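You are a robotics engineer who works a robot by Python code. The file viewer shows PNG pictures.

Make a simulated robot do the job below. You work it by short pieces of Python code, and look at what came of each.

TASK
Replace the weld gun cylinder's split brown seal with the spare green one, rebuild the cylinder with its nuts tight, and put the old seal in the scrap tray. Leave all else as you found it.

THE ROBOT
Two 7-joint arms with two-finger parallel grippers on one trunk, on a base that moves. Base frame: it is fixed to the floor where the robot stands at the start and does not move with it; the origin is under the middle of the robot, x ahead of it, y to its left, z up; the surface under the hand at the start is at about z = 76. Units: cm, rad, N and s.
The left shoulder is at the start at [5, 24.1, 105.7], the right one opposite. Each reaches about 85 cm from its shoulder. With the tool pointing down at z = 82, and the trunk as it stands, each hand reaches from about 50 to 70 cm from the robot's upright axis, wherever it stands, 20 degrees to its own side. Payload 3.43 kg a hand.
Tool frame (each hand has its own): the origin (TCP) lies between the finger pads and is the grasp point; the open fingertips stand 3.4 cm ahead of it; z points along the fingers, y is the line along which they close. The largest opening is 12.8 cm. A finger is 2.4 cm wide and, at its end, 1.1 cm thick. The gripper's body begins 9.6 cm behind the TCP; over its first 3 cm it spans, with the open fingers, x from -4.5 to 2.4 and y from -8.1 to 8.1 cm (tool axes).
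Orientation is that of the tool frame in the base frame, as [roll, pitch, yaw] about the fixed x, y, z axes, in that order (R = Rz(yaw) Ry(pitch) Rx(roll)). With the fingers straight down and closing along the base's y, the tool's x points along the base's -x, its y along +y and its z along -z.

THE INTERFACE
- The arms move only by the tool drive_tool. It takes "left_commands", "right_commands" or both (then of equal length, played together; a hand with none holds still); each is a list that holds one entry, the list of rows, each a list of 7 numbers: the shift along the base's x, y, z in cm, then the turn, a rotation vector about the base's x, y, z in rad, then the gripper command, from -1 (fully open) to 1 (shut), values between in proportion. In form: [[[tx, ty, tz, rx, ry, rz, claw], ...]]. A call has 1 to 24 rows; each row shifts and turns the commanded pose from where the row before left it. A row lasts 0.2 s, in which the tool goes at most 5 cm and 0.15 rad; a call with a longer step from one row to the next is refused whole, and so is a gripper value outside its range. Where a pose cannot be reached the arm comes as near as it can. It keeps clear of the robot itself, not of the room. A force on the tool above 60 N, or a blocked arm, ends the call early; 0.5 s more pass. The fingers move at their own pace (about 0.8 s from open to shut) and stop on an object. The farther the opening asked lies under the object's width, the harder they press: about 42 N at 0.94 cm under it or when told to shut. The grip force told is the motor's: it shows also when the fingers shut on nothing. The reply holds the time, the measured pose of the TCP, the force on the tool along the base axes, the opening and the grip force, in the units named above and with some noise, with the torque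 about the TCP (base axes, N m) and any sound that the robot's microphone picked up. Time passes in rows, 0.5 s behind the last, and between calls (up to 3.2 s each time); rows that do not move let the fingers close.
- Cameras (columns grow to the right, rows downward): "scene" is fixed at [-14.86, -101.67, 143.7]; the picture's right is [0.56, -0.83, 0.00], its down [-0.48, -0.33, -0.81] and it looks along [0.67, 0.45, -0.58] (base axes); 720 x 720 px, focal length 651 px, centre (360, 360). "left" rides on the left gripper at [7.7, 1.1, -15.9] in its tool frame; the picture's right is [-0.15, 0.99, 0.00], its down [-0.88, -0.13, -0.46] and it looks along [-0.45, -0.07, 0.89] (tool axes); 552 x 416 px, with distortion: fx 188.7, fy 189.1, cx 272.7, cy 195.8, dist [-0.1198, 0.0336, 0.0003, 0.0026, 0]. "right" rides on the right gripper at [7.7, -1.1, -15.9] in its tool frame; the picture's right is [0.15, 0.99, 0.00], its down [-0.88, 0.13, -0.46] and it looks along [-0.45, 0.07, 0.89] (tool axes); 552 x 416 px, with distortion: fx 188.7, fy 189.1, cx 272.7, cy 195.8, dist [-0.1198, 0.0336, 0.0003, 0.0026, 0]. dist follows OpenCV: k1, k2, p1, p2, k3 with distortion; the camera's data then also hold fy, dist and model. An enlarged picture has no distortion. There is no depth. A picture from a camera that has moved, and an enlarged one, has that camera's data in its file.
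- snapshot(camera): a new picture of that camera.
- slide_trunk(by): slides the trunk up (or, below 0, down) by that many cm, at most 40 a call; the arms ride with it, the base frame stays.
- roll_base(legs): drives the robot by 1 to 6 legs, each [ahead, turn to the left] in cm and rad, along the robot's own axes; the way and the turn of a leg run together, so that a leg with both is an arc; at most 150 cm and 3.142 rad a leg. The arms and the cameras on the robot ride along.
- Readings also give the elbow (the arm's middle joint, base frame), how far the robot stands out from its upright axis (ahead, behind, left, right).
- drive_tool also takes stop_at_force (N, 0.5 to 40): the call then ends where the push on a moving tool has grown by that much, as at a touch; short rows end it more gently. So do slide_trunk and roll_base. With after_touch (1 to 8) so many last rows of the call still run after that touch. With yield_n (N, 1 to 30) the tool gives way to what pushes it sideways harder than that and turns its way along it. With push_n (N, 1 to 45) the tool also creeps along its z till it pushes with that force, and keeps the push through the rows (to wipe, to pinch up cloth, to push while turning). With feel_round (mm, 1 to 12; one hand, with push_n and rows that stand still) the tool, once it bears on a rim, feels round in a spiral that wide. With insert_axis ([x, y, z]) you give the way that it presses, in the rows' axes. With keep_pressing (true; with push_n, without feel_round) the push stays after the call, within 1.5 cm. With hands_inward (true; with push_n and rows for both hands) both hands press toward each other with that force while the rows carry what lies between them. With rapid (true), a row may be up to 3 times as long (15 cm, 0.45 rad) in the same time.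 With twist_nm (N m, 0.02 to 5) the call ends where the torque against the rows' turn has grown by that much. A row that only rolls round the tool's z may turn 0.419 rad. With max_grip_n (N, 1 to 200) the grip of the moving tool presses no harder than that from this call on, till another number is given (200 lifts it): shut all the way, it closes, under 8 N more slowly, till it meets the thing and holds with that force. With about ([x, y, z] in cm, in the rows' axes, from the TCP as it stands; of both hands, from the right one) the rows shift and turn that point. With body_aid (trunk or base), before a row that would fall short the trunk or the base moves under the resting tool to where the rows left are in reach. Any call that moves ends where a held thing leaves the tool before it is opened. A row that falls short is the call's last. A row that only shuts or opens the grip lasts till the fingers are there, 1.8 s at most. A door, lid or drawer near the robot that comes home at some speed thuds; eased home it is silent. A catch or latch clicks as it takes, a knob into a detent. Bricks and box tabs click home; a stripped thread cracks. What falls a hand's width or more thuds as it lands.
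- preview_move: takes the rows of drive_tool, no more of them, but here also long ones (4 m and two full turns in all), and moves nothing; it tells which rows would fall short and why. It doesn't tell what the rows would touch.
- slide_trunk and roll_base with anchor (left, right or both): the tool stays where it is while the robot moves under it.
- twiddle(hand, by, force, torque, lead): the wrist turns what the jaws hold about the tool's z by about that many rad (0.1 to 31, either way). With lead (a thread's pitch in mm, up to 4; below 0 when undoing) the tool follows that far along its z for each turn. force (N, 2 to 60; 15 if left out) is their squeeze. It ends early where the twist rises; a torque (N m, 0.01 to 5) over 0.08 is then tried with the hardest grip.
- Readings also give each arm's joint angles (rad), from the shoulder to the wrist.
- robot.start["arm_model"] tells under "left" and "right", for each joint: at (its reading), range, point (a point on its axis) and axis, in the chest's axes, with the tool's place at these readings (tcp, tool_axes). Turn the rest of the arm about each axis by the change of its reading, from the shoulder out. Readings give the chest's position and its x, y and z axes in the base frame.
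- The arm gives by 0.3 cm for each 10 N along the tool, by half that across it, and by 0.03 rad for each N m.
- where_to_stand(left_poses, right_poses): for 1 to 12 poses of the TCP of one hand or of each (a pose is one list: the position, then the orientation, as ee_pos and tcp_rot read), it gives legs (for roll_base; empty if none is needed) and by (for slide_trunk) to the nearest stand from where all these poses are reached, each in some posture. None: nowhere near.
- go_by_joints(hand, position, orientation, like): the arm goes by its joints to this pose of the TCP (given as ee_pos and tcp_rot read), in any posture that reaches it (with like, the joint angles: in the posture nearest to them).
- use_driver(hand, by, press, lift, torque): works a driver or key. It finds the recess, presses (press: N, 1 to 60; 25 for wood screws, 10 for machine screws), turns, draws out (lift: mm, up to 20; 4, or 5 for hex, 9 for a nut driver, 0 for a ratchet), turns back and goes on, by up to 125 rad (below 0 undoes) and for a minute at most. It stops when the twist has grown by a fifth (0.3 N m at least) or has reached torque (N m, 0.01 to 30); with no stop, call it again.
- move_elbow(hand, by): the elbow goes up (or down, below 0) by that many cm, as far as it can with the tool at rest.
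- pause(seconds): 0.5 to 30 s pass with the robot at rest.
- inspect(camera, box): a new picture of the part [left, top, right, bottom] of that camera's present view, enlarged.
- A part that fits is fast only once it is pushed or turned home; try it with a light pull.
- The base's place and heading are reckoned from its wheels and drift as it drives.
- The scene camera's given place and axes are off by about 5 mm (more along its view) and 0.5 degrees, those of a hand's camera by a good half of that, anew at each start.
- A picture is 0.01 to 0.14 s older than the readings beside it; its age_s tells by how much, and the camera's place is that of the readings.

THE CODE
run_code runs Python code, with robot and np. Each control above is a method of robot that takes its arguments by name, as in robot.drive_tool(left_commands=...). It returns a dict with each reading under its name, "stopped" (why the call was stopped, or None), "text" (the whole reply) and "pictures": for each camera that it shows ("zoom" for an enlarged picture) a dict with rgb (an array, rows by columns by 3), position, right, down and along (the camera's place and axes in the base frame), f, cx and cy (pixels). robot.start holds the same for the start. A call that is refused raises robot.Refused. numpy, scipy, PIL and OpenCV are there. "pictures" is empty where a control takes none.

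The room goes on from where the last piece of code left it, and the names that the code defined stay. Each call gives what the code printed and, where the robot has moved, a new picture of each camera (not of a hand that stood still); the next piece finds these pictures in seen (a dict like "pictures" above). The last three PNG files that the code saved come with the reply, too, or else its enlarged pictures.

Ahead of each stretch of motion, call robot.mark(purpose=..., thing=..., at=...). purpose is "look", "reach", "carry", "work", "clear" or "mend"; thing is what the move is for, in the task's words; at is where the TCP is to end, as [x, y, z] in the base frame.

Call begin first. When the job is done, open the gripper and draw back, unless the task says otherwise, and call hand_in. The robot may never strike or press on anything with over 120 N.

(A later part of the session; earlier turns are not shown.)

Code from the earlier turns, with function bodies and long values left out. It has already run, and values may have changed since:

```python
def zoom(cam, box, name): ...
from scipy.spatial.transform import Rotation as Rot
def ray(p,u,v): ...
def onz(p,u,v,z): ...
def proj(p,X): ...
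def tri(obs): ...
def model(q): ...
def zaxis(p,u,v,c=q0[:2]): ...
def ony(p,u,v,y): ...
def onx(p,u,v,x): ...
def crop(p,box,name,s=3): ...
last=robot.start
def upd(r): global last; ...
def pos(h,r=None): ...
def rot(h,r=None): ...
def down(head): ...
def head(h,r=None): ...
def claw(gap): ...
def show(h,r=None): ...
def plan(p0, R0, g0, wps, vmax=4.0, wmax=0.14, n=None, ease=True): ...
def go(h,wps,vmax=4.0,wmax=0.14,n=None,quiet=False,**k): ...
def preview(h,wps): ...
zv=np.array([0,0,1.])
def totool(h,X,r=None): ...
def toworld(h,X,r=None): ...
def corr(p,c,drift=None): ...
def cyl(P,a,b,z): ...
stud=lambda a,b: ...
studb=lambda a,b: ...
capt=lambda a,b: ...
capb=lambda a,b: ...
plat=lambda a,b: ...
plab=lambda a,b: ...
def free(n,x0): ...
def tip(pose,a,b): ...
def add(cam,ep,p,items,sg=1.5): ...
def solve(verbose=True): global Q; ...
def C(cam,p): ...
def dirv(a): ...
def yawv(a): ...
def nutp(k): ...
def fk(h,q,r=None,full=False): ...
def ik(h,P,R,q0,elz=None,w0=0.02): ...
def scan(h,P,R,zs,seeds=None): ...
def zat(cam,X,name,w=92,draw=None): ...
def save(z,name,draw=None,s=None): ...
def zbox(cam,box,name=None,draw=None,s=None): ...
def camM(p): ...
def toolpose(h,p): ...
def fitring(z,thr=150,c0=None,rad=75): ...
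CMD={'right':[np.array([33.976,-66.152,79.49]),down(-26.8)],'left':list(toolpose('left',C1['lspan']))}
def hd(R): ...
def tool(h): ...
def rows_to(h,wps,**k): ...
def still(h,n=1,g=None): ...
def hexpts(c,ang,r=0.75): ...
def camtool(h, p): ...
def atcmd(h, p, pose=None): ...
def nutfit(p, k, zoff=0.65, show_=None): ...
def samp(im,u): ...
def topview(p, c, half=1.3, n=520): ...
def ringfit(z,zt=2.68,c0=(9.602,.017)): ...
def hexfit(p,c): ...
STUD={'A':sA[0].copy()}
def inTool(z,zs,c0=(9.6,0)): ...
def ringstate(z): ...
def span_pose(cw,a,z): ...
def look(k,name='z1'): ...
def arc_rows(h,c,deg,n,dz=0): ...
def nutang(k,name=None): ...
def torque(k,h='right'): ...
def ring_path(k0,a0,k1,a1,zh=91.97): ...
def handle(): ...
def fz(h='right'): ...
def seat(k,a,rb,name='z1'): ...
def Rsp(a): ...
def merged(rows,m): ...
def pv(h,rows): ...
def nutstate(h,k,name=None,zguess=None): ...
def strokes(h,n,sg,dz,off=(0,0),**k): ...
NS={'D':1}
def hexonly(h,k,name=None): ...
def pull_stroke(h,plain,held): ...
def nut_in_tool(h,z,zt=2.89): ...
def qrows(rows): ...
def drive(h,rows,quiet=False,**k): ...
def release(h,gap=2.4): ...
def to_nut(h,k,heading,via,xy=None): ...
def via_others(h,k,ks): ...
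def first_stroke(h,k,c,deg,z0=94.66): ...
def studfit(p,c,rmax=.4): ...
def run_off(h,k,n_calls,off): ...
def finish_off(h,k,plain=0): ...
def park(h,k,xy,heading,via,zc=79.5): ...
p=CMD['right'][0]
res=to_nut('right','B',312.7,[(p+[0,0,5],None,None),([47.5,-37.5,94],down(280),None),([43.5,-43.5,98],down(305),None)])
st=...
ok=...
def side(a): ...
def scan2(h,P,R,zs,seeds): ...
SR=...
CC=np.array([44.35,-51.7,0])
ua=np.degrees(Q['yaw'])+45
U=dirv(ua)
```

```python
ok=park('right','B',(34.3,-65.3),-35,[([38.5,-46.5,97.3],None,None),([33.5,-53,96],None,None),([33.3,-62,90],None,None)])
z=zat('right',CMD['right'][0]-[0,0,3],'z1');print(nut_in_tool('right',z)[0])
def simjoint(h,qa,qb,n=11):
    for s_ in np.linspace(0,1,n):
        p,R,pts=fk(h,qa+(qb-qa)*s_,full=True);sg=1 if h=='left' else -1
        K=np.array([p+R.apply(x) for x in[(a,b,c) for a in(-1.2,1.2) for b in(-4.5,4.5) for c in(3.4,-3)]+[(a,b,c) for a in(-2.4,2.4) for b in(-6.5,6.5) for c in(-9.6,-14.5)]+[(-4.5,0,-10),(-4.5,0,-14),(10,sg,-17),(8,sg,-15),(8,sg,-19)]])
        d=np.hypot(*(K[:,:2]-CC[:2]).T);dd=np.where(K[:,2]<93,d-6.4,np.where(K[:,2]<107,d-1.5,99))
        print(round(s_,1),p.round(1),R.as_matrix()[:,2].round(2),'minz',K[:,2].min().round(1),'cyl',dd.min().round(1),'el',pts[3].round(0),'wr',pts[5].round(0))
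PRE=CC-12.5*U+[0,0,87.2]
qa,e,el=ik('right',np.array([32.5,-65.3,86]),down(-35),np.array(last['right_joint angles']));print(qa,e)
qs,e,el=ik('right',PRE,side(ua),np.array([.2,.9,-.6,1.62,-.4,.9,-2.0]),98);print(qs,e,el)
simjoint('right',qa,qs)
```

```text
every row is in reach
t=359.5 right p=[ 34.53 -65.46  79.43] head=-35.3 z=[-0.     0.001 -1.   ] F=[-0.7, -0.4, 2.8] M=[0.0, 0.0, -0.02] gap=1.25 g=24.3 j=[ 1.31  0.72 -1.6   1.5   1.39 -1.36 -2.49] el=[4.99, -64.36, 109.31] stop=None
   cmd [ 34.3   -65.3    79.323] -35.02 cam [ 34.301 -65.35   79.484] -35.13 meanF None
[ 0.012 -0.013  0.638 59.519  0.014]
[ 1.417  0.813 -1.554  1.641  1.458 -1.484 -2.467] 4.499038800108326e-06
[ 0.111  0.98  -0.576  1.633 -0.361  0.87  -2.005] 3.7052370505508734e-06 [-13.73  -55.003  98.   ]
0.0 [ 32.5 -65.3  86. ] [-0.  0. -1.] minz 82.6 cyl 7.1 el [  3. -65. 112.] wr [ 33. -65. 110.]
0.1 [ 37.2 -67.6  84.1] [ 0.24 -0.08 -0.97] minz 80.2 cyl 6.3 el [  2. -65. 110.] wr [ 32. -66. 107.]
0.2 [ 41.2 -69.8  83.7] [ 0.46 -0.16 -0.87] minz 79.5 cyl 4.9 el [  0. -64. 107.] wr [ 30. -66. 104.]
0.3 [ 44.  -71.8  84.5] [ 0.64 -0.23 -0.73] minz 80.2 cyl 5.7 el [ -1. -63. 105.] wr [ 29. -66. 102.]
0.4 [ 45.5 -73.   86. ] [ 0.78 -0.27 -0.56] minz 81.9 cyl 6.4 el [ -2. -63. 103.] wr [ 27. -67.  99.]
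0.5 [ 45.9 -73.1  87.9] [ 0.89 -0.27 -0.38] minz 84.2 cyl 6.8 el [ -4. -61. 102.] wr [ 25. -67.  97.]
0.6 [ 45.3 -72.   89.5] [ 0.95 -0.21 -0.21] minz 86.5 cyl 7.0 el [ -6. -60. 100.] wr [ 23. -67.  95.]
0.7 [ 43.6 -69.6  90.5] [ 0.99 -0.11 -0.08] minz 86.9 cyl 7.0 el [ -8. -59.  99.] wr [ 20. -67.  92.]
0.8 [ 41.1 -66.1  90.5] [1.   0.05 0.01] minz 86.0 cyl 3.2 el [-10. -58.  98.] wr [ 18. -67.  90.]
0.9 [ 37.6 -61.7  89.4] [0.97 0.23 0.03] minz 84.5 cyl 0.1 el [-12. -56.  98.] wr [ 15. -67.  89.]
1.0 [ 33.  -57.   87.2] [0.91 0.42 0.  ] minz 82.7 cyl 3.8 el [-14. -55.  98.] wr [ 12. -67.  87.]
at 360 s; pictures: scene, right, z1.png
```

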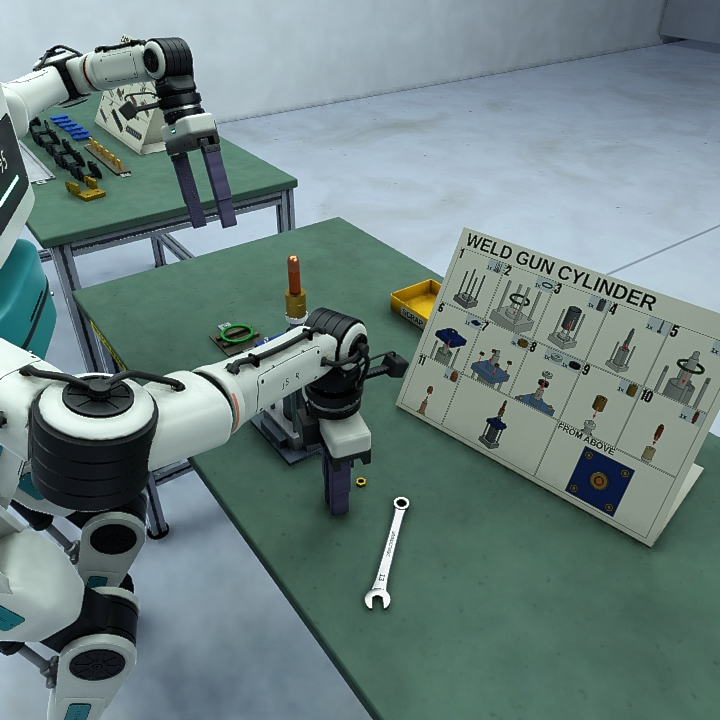

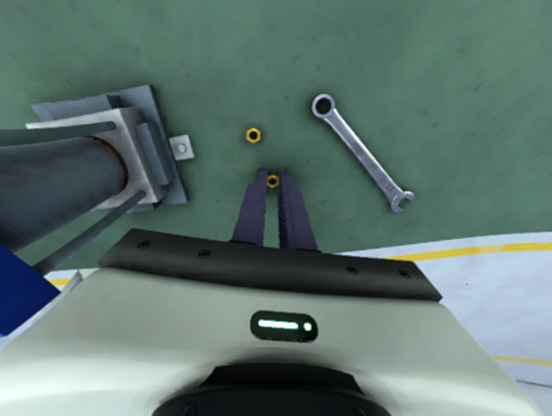

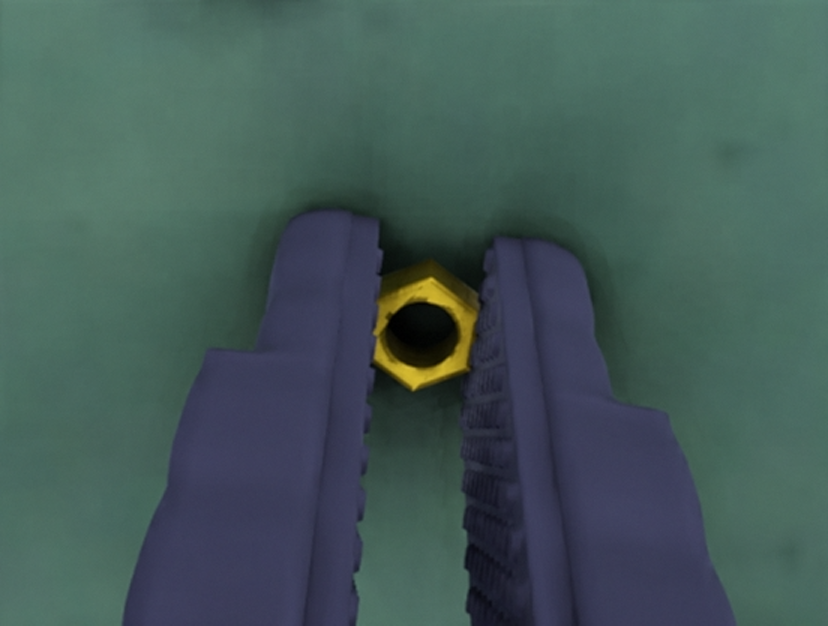

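```python
PRE=CC-18*U+[0,0,87.2]
UP=np.array([30.5,-66,88])
qa,e,el=ik('right',UP,down(-35),np.array(last['right_joint angles']));print(qa,e)
qs,e,el=ik('right',PRE,side(ua),np.array([.1,.9,-.5,1.62,-.4,.9,-2.0]),98);print(qs,e,el)
simjoint('right',qa,qs)
```

```text
[ 1.446  0.883 -1.536  1.694  1.485 -1.519 -2.487] 6.20430709345638e-06
[-0.076  0.981 -0.322  1.592 -0.431  1.034 -1.956] 1.1467437477933288e-05 [-16.174 -53.006  98.   ]
0.0 [ 30.5 -66.   88. ] [-0.  0. -1.] minz 84.6 cyl 8.9 el [  0. -65. 113.] wr [ 31. -66. 112.]
0.1 [ 36.  -68.7  86.2] [ 0.26 -0.09 -0.96] minz 82.2 cyl 7.8 el [ -0. -65. 110.] wr [ 30. -67. 109.]
0.2 [ 40.3 -71.4  86.1] [ 0.5  -0.18 -0.85] minz 81.7 cyl 9.0 el [ -1. -64. 108.] wr [ 29. -67. 106.]
0.3 [ 43.2 -73.9  87.2] [ 0.68 -0.27 -0.68] minz 82.8 cyl 10.8 el [ -3. -63. 105.] wr [ 27. -68. 103.]
0.4 [ 44.5 -75.6  89.1] [ 0.82 -0.31 -0.49] minz 85.0 cyl 12.3 el [ -4. -62. 103.] wr [ 25. -68. 101.]
0.5 [ 44.3 -76.1  91. ] [ 0.9  -0.31 -0.29] minz 87.5 cyl 12.7 el [ -6. -61. 101.] wr [ 23. -69.  98.]
0.6 [ 43.  -75.1  92.6] [ 0.96 -0.26 -0.11] minz 89.4 cyl 13.6 el [ -8. -59. 100.] wr [ 20. -69.  95.]
0.7 [ 40.7 -72.6  93.2] [ 0.99 -0.14  0.02] minz 88.5 cyl 10.4 el [-10. -58.  99.] wr [ 17. -69.  93.]
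0.8 [ 37.6 -68.9  92.5] [1.   0.02 0.08] minz 86.9 cyl 6.6 el [-12. -56.  98.] wr [ 14. -69.  91.]
0.9 [ 33.4 -64.3  90.4] [0.97 0.22 0.07] minz 84.9 cyl 4.9 el [-14. -55.  98.] wr [ 10. -69.  89.]
1.0 [ 28.  -59.3  87.2] [0.91 0.42 0.  ] minz 82.7 cyl 8.9 el [-16. -53.  98.] wr [  7. -69.  87.]
at 360 s; pictures: none, as the robot has not moved
```

```python
robot.mark(purpose='clear',thing='nut',at=list(UP))
drive('right',[[0,0,.1,0,0,0,claw(2.4)],[0,0,0,0,0,0,claw(2.4)]],quiet=True)
p=CMD['right'][0];go('right',[(p+[0,0,3],None,None),(UP,None,None)],quiet=True)
def byjoints(h,P,R,like):
    r=upd(robot.go_by_joints(hand=h,position=list(map(float,P)),orientation=list(map(float,R.as_euler('xyz'))),like=list(map(float,like))));CMD[h]=[np.array(P,float),R];show(h);return r
robot.mark(purpose='reach',thing='barrel',at=list(PRE))
byjoints('right',PRE,side(ua),qs)
CMD['left']=[(tool('left')[0]+pos('left'))/2,tool('left')[1]];print(CMD['left'][0])
res=to_nut('left','A',9.3,[([49,-33,100],down(105),claw(6)),([39,-44,99],down(50),claw(2.3)),([37.8,-51.5,98.5],down(15),None)],xy=np.array([40.15,-53.7,92.17]))
```

```text
solution.py:74: UserWarning: Gimbal lock detected. Setting third angle to zero since it is not possible to uniquely determine all angles.
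t=365.3 right p=[ 28.09 -59.33  87.12] head=-13.3 z=[ 0.905  0.425 -0.001] F=[0.2, -0.1, -0.1] M=[0.01, 0.0, -0.03] gap=2.42 g=0.1 j=[-0.08  0.97 -0.3   1.59 -0.45  1.04 -1.94] el=[-16.28, -52.42, 97.71] stop=None
[ 59.016 -20.825 100.032]
every row is in reach
t=370.0 left p=[ 40.23 -53.83  96.11] head=9.2 z=[ 0.005  0.003 -1.   ] F=[0.2, -0.3, 0.1] M=[-0.01, -0.03, 0.03] gap=2.32 g=0.1 j=[ 1.58 -0.18 -1.45  1.06  1.52 -1.68 -0.97] el=[50.94, -26.14, 116.74] stop=None
   cmd [ 40.146 -53.705  96.002] 9.3 cam [ 40.183 -53.999  96.251] 9.25 meanF [0.14, 0.45, 0.14]
(array([ 40.183, -53.547,  92.169]), np.float64(0.2985294216044279), np.float64(0.0026536334747787604)) [ 40.191 -53.551   0.648  10.2     0.004]
at 370 s; pictures: scene, right, left, z1.png
```

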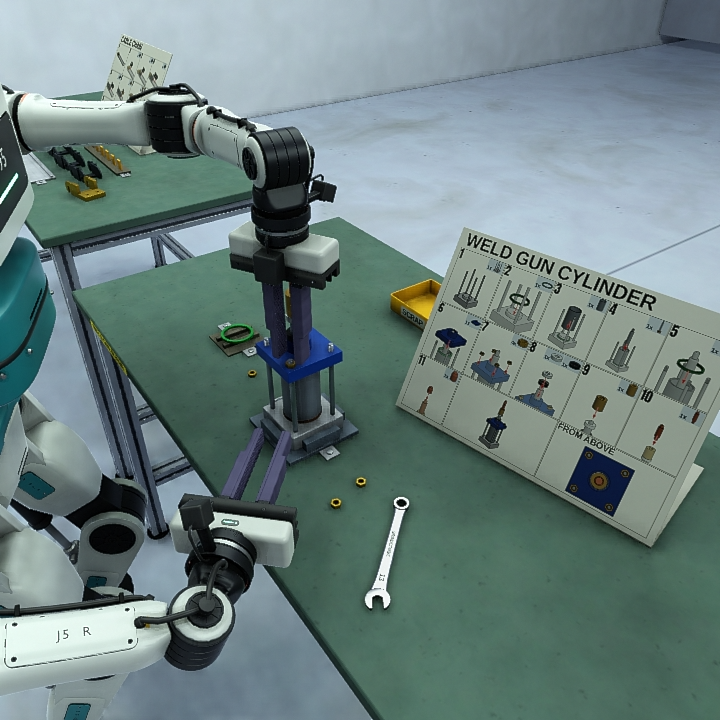

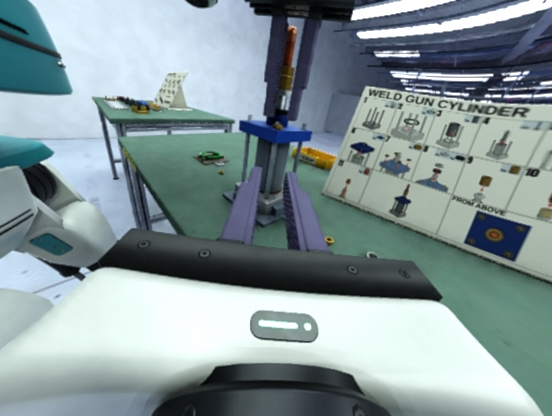

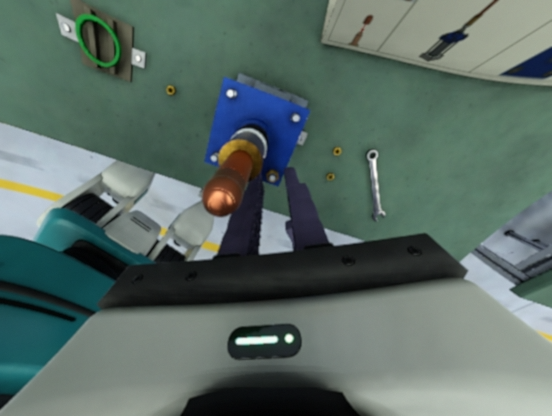

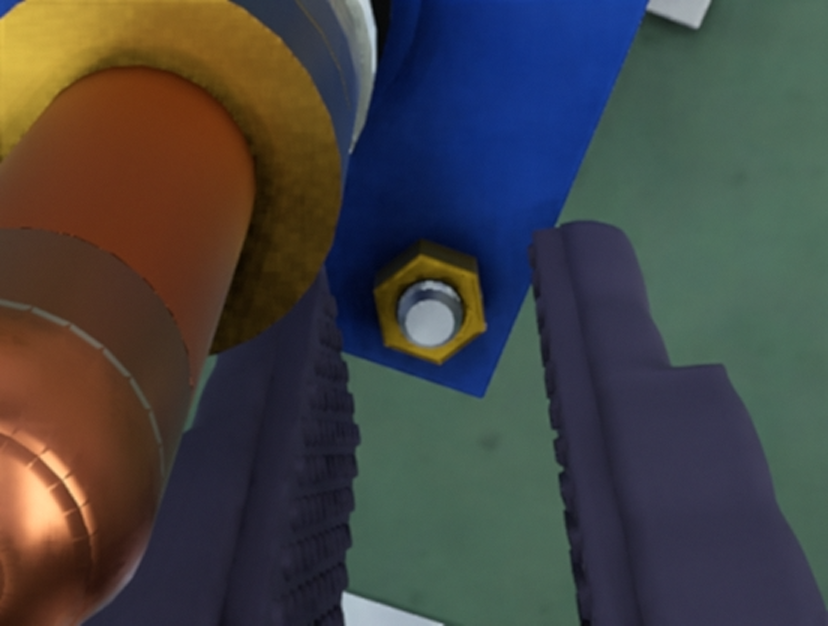

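```python
STUD['A'][:2]=res[0][:2]
first_stroke('left','A',res[0],45.7,z0=94.64)
st=nutstate('left','A','z1');print(st);NS['A']=0
zr_=zat('right',STUD['A'],'z2')
if not last['stopped'] and st['lat']<.03:
    ok=run_off('left','A',9,(st['stud']-CMD['left'][0][:2])*.7)
    if ok: ok=finish_off('left','A',plain=1)
```

```text
t=374.4 left p=[ 40.19 -53.67  94.69] head=-5.2 z=[ 0.001  0.001 -1.   ] F=[0.3, -0.2, -0.4] M=[-0.02, -0.01, 0.0] gap=2.12 g=0.1 j=[ 1.57 -0.17 -1.48  1.09  1.52 -1.65 -1.21] el=[51.22, -25.88, 116.01] stop=None
   cmd [ 40.186 -53.545  94.662] -5.03 cam [ 40.211 -53.723  94.781] -5.19 meanF None
{'stud': array([ 40.219, -53.536]), 'r': np.float64(0.304), 'rise': np.float64(-0.011), 'ang': np.float64(55.9), 'ap': np.float64(0.653), 'res': np.float64(0.003), 'lat': 0.005}
3 382.9 [-0.4, -0.8, 0.0] None {'stud': array([ 40.156, -53.577]), 'r': np.float64(0.304), 'rise': np.float64(0.049), 'ang': np.float64(55.4), 'ap': np.float64(0.651), 'res': np.float64(0.004), 'lat': 0.005} [-0.05 -0.04]
6 391.0 [0.0, -0.4, 0.4] None {'stud': array([ 40.187, -53.517]), 'r': np.float64(0.304), 'rise': np.float64(0.114), 'ang': np.float64(54.3), 'ap': np.float64(0.651), 'res': np.float64(0.004), 'lat': 0.005} [-0.02  0.02]
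9 398.9 [0.8, -0.3, -0.8] None {'stud': array([ 40.242, -53.533]), 'r': np.float64(0.305), 'rise': np.float64(0.174), 'ang': np.float64(53.4), 'ap': np.float64(0.652), 'res': np.float64(0.003), 'lat': 0.004} [0.04 0.  ]
12 406.8 [-0.9, -0.4, 0.0] None {'stud': array([ 40.166, -53.571]), 'r': np.float64(0.304), 'rise': np.float64(0.238), 'ang': np.float64(53.2), 'ap': np.float64(0.651), 'res': np.float64(0.003), 'lat': 0.006} [-0.04 -0.04]
15 414.7 [0.0, 0.4, -0.4] None {'stud': array([ 40.177, -53.515]), 'r': np.float64(0.306), 'rise': np.float64(0.298), 'ang': np.float64(54.1), 'ap': np.float64(0.651), 'res': np.float64(0.003), 'lat': 0.006} [-0.03  0.02]
18 422.4 [-0.6, 0.1, 0.7] None [ 40.139 -53.565   0.652  54.472   0.003] [-0.07 -0.03] [ 40.14 -53.47  95.04]
21 429.6 [0.3, 0.3, 0.2] None [ 40.147 -53.539   0.65   53.94    0.004] [-0.06 -0.  ] [ 40.17 -53.54  95.06]
24 437.5 [1.0, -0.6, 0.0] None [ 40.165 -53.555   0.652  53.374   0.004] [-0.04 -0.02] [ 40.14 -53.52  95.09]
27 445.8 [-0.2, 0.0, 0.3] None [ 40.144 -53.488   0.652  54.272   0.004] [-0.06  0.05] [ 40.18 -53.76  95.19]
29 450.3 [-0.57, 0.48, 0.0] 1.27 14.5 None [ 40.206 -53.535  95.442]
in hand [-0.034 -0.015  0.648  0.111  0.007] 1.25 None
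at 451 s; pictures: scene, left, z2.png, z1.png
```

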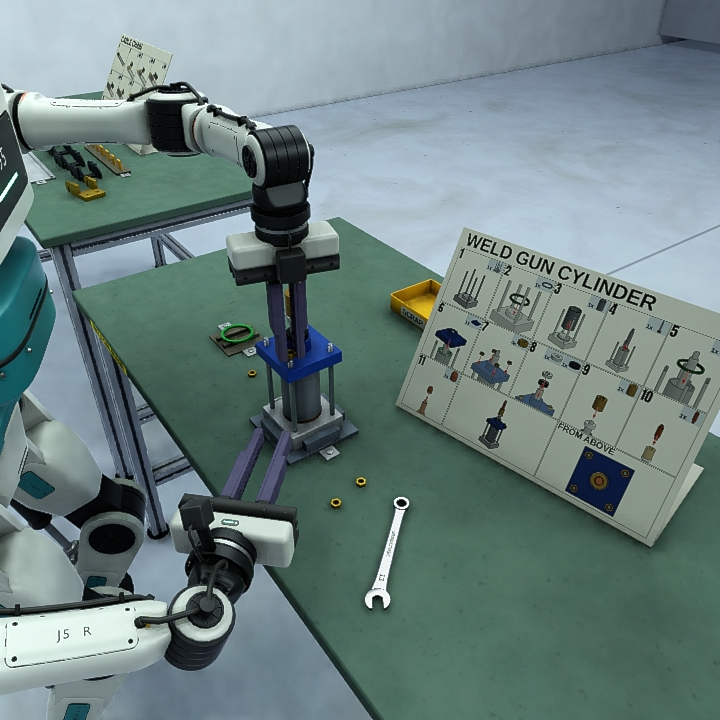

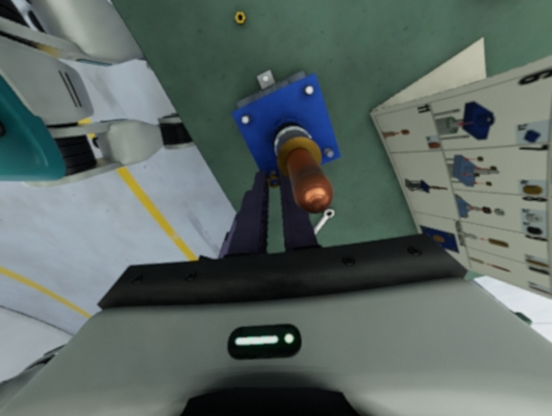

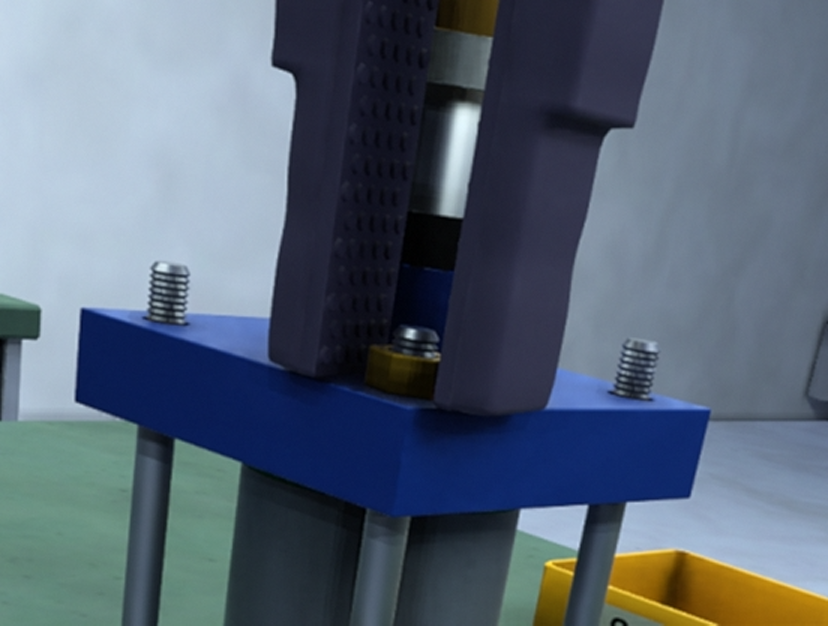

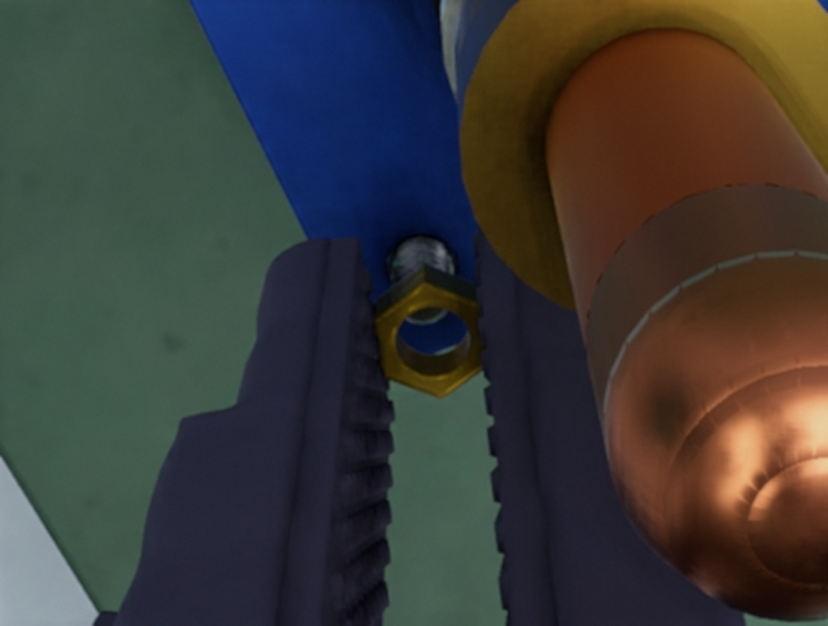

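```python
STUD['A'][:2]=[40.18,-53.54]
ok=park('left','A',(45.3,-34.8),110,[([37.5,-51,97.5],None,None),([38.5,-43,96.5],down(75),None),([44,-36,90],down(105),None)])
z=zat('left',CMD['left'][0]-[0,0,3],'z1');print(nut_in_tool('left',z)[0])
if ok and abs(fz('left'))<8 and CMD['left'][0][2]<79.7:
    release('left');p=CMD['left'][0];HL=np.degrees(Q['yaw'])+180
    robot.mark(purpose='clear',thing='nut',at=[54,-35.5,93])
    go('left',[(p+[0,0,4],None,None),([54,-35.5,93],down(HL),claw(7.2))],vmax=3.5)
```

```text
every row is in reach
t=455.7 left p=[ 45.28 -34.94  79.35] head=110.0 z=[-0.001  0.004 -1.   ] F=[-0.5, 0.4, 0.3] M=[0.02, 0.02, 0.01] gap=1.25 g=22.5 j=[ 1.25  0.44 -1.64  1.89  1.23 -1.47  1.02] el=[62.14, -10.57, 106.85] stop=stopped in row 6 (left hand): the force on the tool changed by as much as was asked; the commanded pose now lies on the row's line, as far along as the tool got
   cmd [ 45.296 -34.805  79.424] 110.02 cam [ 45.211 -35.029  79.499] 110.12 meanF None
[-0.045 -0.022  0.65   0.578  0.008]
t=458.6 left p=[ 54.09 -35.61  93.11] head=160.3 z=[-0.004 -0.002 -1.   ] F=[-0.1, -0.5, 0.0] M=[0.03, 0.04, 0.0] gap=7.26 g=0.0 j=[ 1.45  0.58 -1.39  1.81  1.5  -1.7   1.65] el=[64.54, -7.35, 113.04] stop=None
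   cmd [ 53.996 -35.505  93.004] 160.04 cam [ 54.124 -35.67   93.142] 160.36 meanF None
at 459 s; pictures: scene, left, z1.png
```

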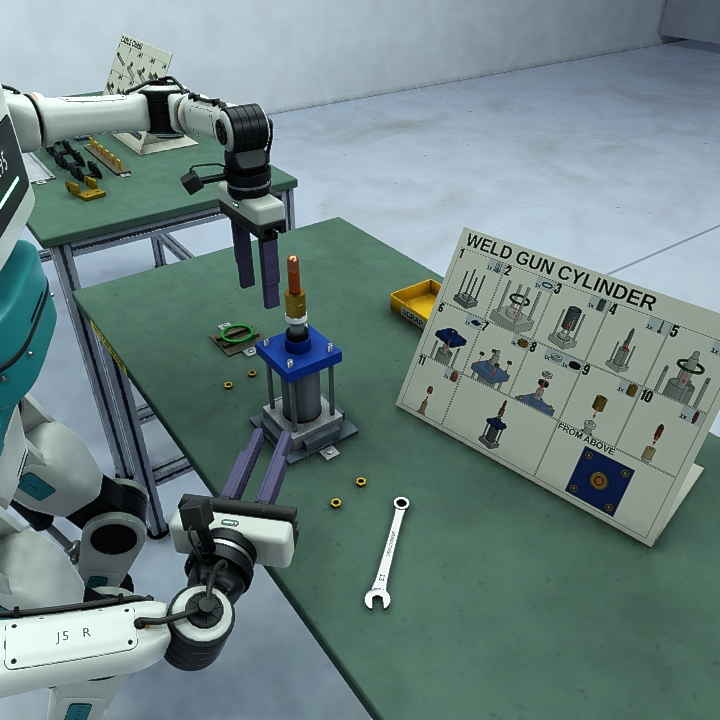

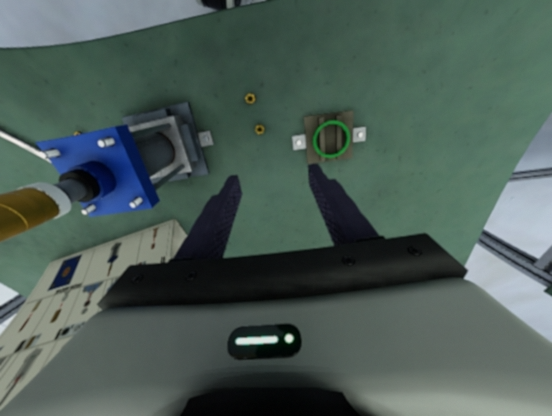

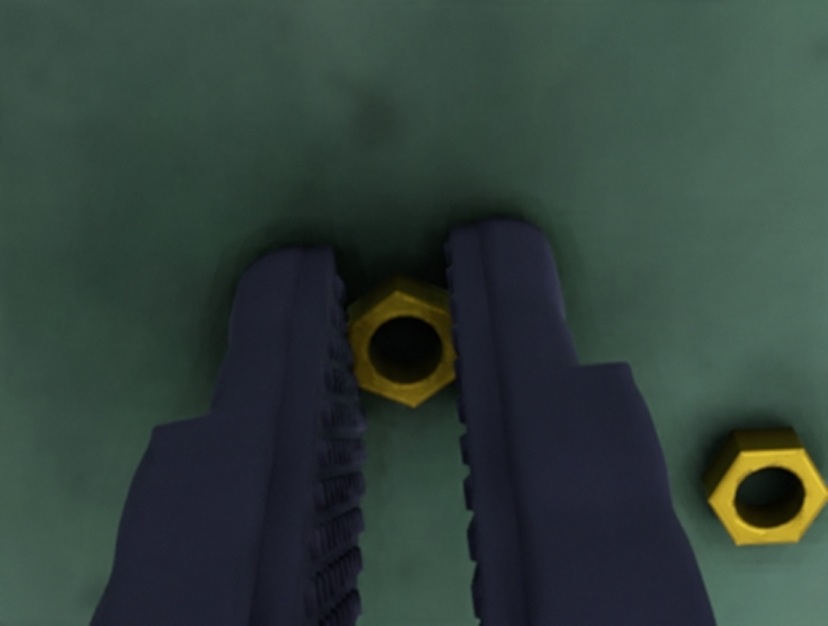

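```python
CC=np.array([44.36,-51.70,0]);V=np.cross(zv,U)  # V points left of the approach
robot.mark(purpose='reach',thing='barrel',at=list(CC-2.5*U+[0,0,87.2]))
gb=claw(6.0)
rows=rows_to('right',[(CC-12*U+[0,0,87.2],None,gb),(CC-4.9*U+[0,0,87.2],None,gb)],vmax=2.2)+still('right',3,gb)
if pv('right',rows):
    drive('right',rows)
    cc=CC+[0,0,87.2]
    za=zat('right',cc+3.9*V,'z1');zb=zat('right',cc-3.9*V,'z2');zl_=zat('left',cc+3.9*V,'z3')
```

```text
every row is in reach
t=460.6 right p=[ 40.1  -53.79  87.23] head=-144.0 z=[0.904 0.428 0.002] F=[0.0, 0.7, -0.3] M=[0.03, 0.01, -0.01] gap=6.03 g=0.1 j=[ 0.19  0.76 -0.56  1.63 -0.66  0.78 -1.8 ] el=[-8.76, -53.3, 93.18] stop=None
   cmd [ 39.923 -53.772  87.2  ] 180.0 cam [ 39.934 -53.861  87.322] 152.01 meanF [0.08, 0.4, 0.02]
at 461 s; pictures: scene, right, z1.png, z2.png, z3.png
```

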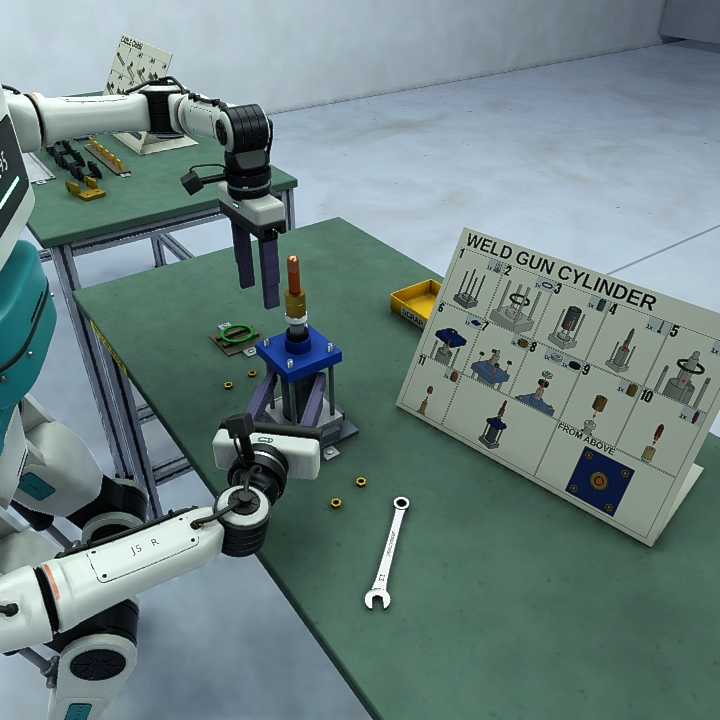

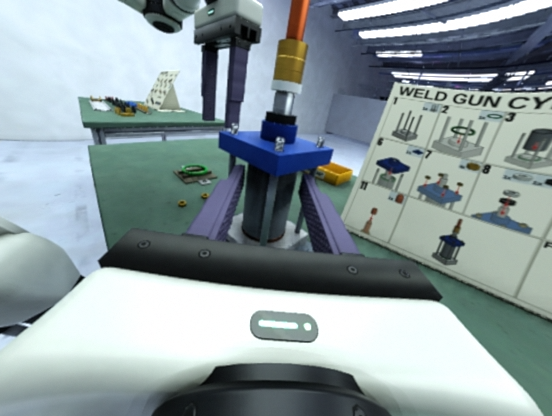

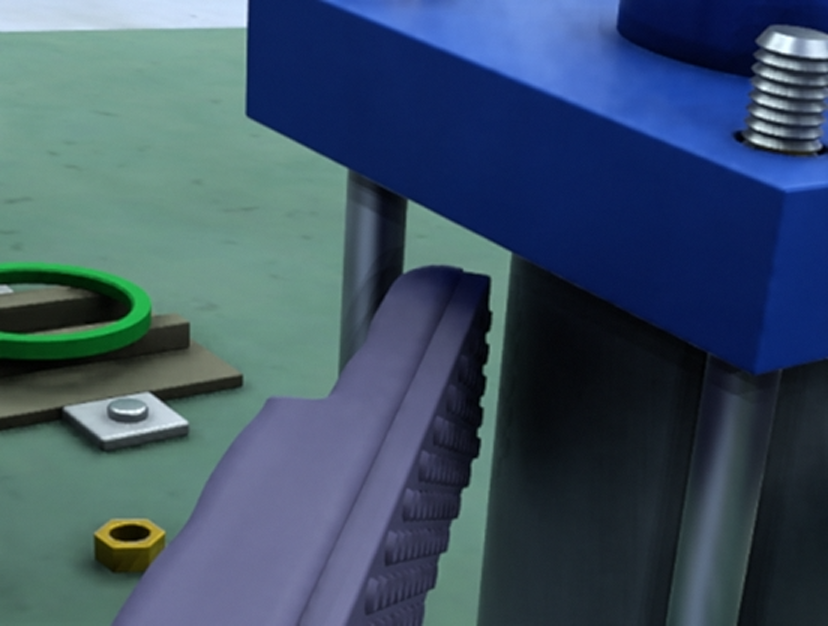

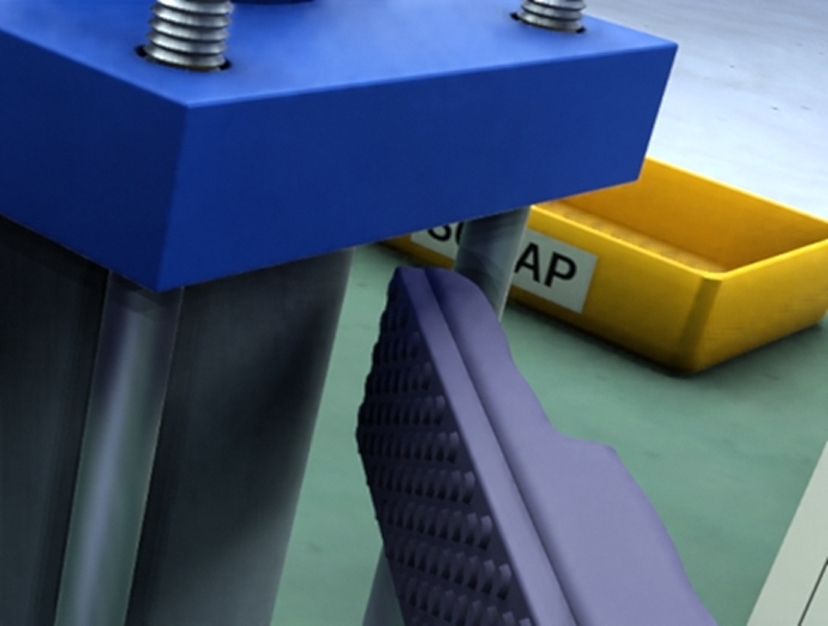

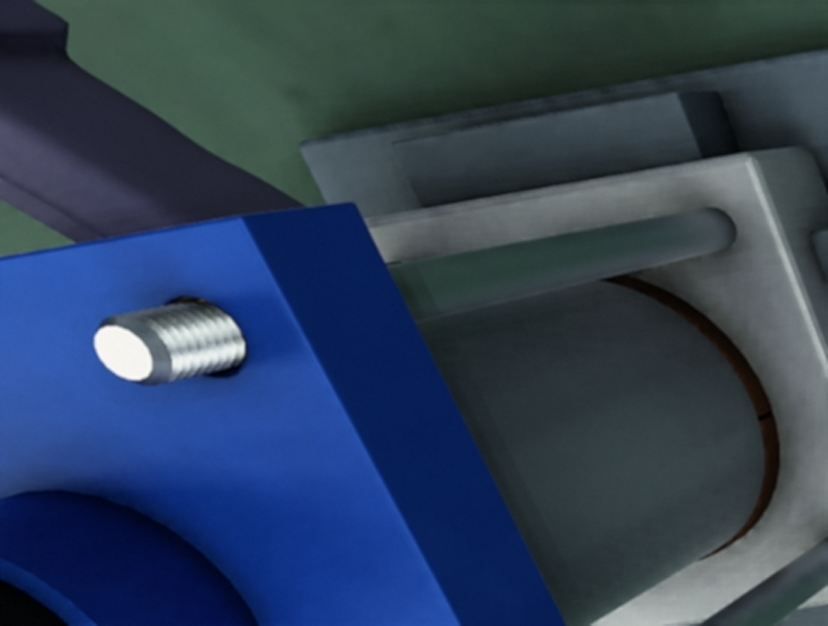

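```python
def edge(z,v,u0,w=8):
    row=z['rgb'][int(v)-1:int(v)+2].astype(float).mean(0);lo=int(u0-w);d=np.abs(np.gradient(row[lo:lo+2*w+1],axis=0)).sum(1);i=int(np.argmax(d));i=min(max(i,1),len(d)-2)
    return lo+i+.5*(d[i-1]-d[i+1])/(d[i-1]-2*d[i]+d[i+1])
def line2(z,u,v):
    o,d=ray(camtool('right',z),edge(z,v/1.5,u/1.5),int(v/1.5));d2=d[1:]/np.linalg.norm(d[1:]);return o[1:],d2
def yat(l,zc): return l[0][0]+l[1][0]/l[1][1]*(zc-l[0][1]),1/l[1][1]
for zc in(4.9,):
    for n,z,pts,r in[('barrelL',za,[(510,270),(497,430),(480,610)],2.9),('barrelR',zb,[(351,257),(315,420),(274,615)],-2.9),('B out',za,[(347,190),(343,290),(340,350)],.39),('B in',za,[(407,215),(404,260)],-.39),('D in',zb,[(460,235),(455,258)],.39),('D out',zb,[(527,215),(512,275),(504,308)],-.39)]:
        print(n,[round(yat(line2(z,*p),zc)[0]+r*yat(line2(z,*p),zc)[1],3) for p in pts])
for z,pts in[(za,[(490,277),(398,285)]),(zb,[(398,268),(485,300)])]: print([onz(camtool('right',z),u/1.5,v/1.5,3.4) for u,v in pts[:1]],[onx(camtool('right',z),u/1.5,v/1.5,1.15) for u,v in pts])
```

```text
barrelL [np.float64(-0.115), np.float64(-0.114), np.float64(-0.117)]
barrelR [np.float64(-0.144), np.float64(-0.132), np.float64(-0.128)]
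B out [np.float64(-4.783), np.float64(-4.785), np.float64(-4.782)]
B in [np.float64(-4.808), np.float64(-4.802)]
D in [np.float64(4.485), np.float64(4.577)]
D out [np.float64(4.548), np.float64(4.567), np.float64(4.563)]
[array([ 1.16 , -3.114,  3.4  ])] [array([ 1.15 , -3.117,  3.429]), array([ 1.15 , -4.094,  2.678])]
[array([1.158, 3.121, 3.4  ])] [array([1.15 , 3.126, 3.423]), array([1.15 , 4.086, 2.734])]
at 461 s; pictures: none, as the robot has not moved
```

```python
d=.12*V
drive('right',[[*(d+.3*U),0,0,0,gb]]+[[*(.3*U),0,0,0,gb]]*7+still('right',2,gb),stop_at_force=7)
za=zat('right',cc+3.9*V,'z1');zb=zat('right',cc-3.9*V,'z2');zs_=zat('scene',cc,'z3')
```

```text
t=462.8 right p=[ 42.23 -52.65  87.34] head=-142.9 z=[0.905 0.426 0.003] F=[-0.1, -0.2, 0.2] M=[-0.02, 0.01, 0.03] gap=6.03 g=0.1 j=[ 0.23  0.71 -0.6   1.63 -0.7   0.73 -1.77] el=[-7.05, -53.17, 92.51] stop=None
   cmd [ 42.043 -52.652  87.2  ] 180.0 cam [ 42.105 -52.632  87.102] -178.46 meanF [-0.17, 0.16, -0.35]
at 463 s; pictures: scene, right, z1.png, z2.png, z3.png
```

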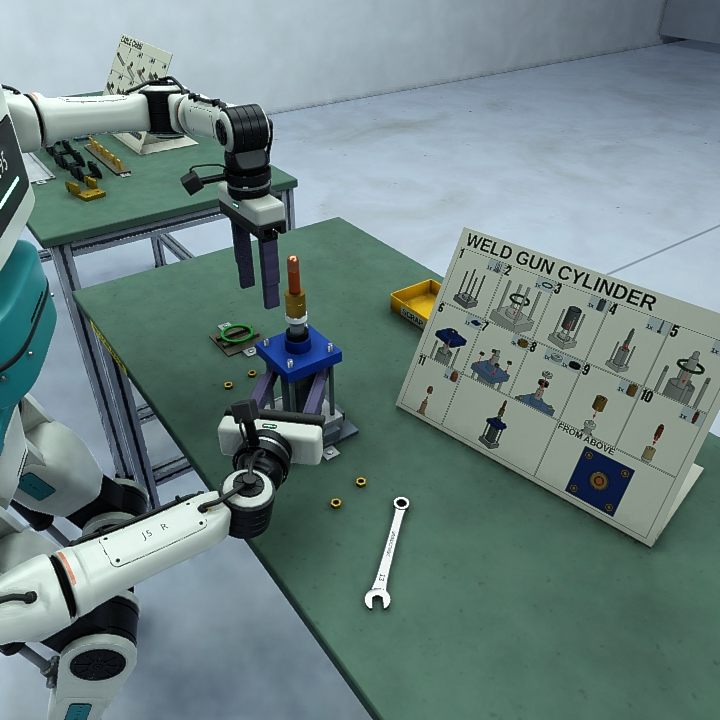

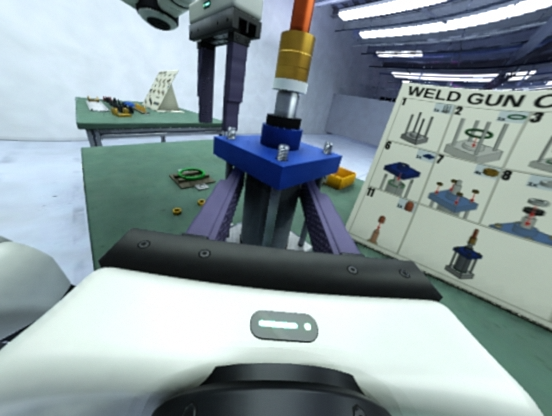

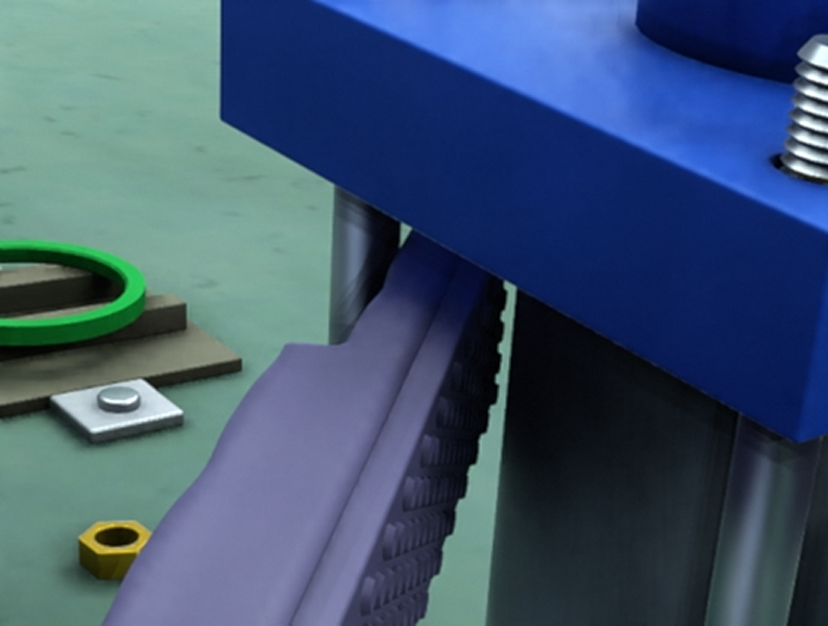

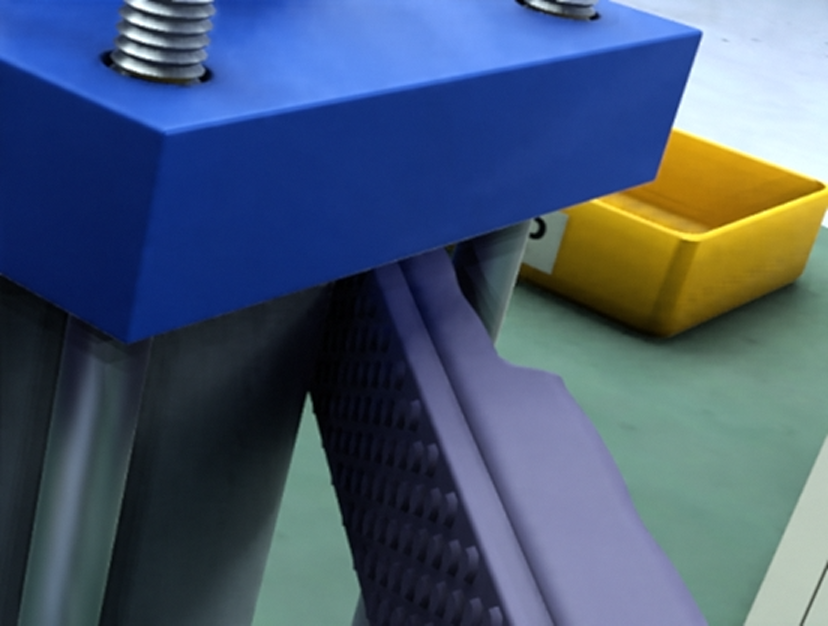

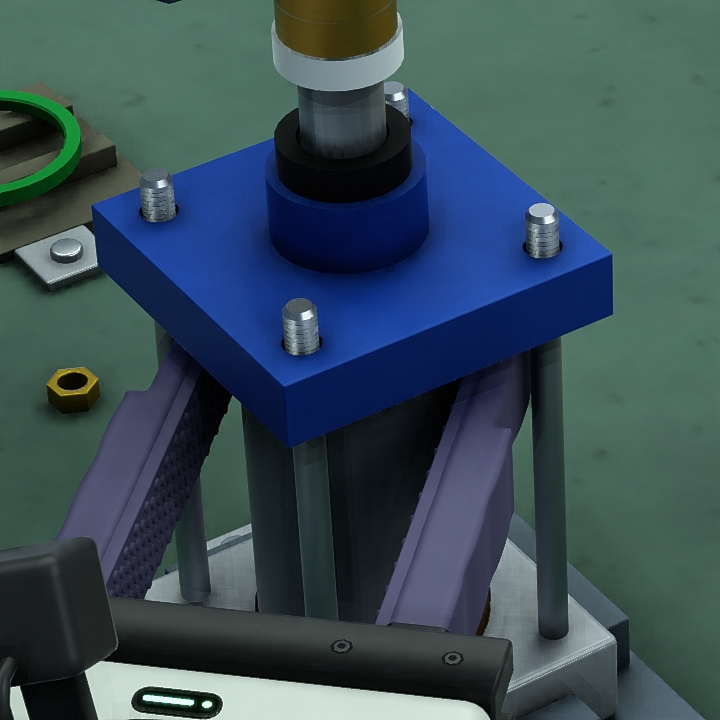

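```python
drive('right',[[*(.4*U),0,0,0,gb]]*2,stop_at_force=7,quiet=True)
if not last['stopped']:
    drive('right',[[0,0,0,0,0,0,1]]+still('right',2,1))
    HOME=[CMD['right'][0].copy(),CMD['right'][1]]
    REF=dict(r=zat('right',CC+[0,0,91],None,w=150),s=zat('scene',CC+[0,0,92],None),sb=zat('scene',CC+[0,0,81],None),l=zat('left',CC+[0,0,80],None))
    robot.mark(purpose='carry',thing='barrel with cap and piston, off the tie rods',at=list(HOME[0]+[0,0,15]))
    for i in range(3):
        drive('right',[[0,0,.2,0,0,0,1]]*2+still('right',2),quiet=True)
        print(CMD['right'][0][2].round(2),pos('right'),last['right_mean force'],last['right_moment'],last['right_finger_gap'],last['stopped'])
        if fz()<-35 or last['stopped']: break
    zs_=zat('scene',CC+[0,0,92],'z1');zl_=zat('left',CC+[0,0,80],'z2');zs2=zat('scene',CC+[0,0,81],'z3')
```

```text
t=465.0 right p=[ 42.8  -52.28  87.18] head=-80.2 z=[0.906 0.424 0.001] F=[2.6, -1.7, -0.1] M=[-0.01, 0.01, -0.05] gap=5.72 g=42.3 j=[ 0.24  0.7  -0.62  1.63 -0.71  0.71 -1.76] el=[-6.62, -53.56, 92.3] stop=None
   cmd [ 42.763 -52.312  87.2  ] 180.0 cam [ 42.812 -52.321  87.239] 15.25 meanF [1.02, -1.51, 0.18]
87.6 [ 42.79 -52.27  87.19] [2.83, -2.34, -5.87] [-0.05, -0.07, -0.06] 5.72 None
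88.0 [ 42.5  -52.28  87.67] [1.78, -1.35, -6.55] [-0.04, 0.13, 0.01] 5.72 None
88.4 [ 42.77 -52.38  88.28] [0.34, 0.18, -5.75] [-0.06, 0.1, 0.01] 5.72 None
at 468 s; pictures: scene, right, z1.png, z2.png, z3.png
```

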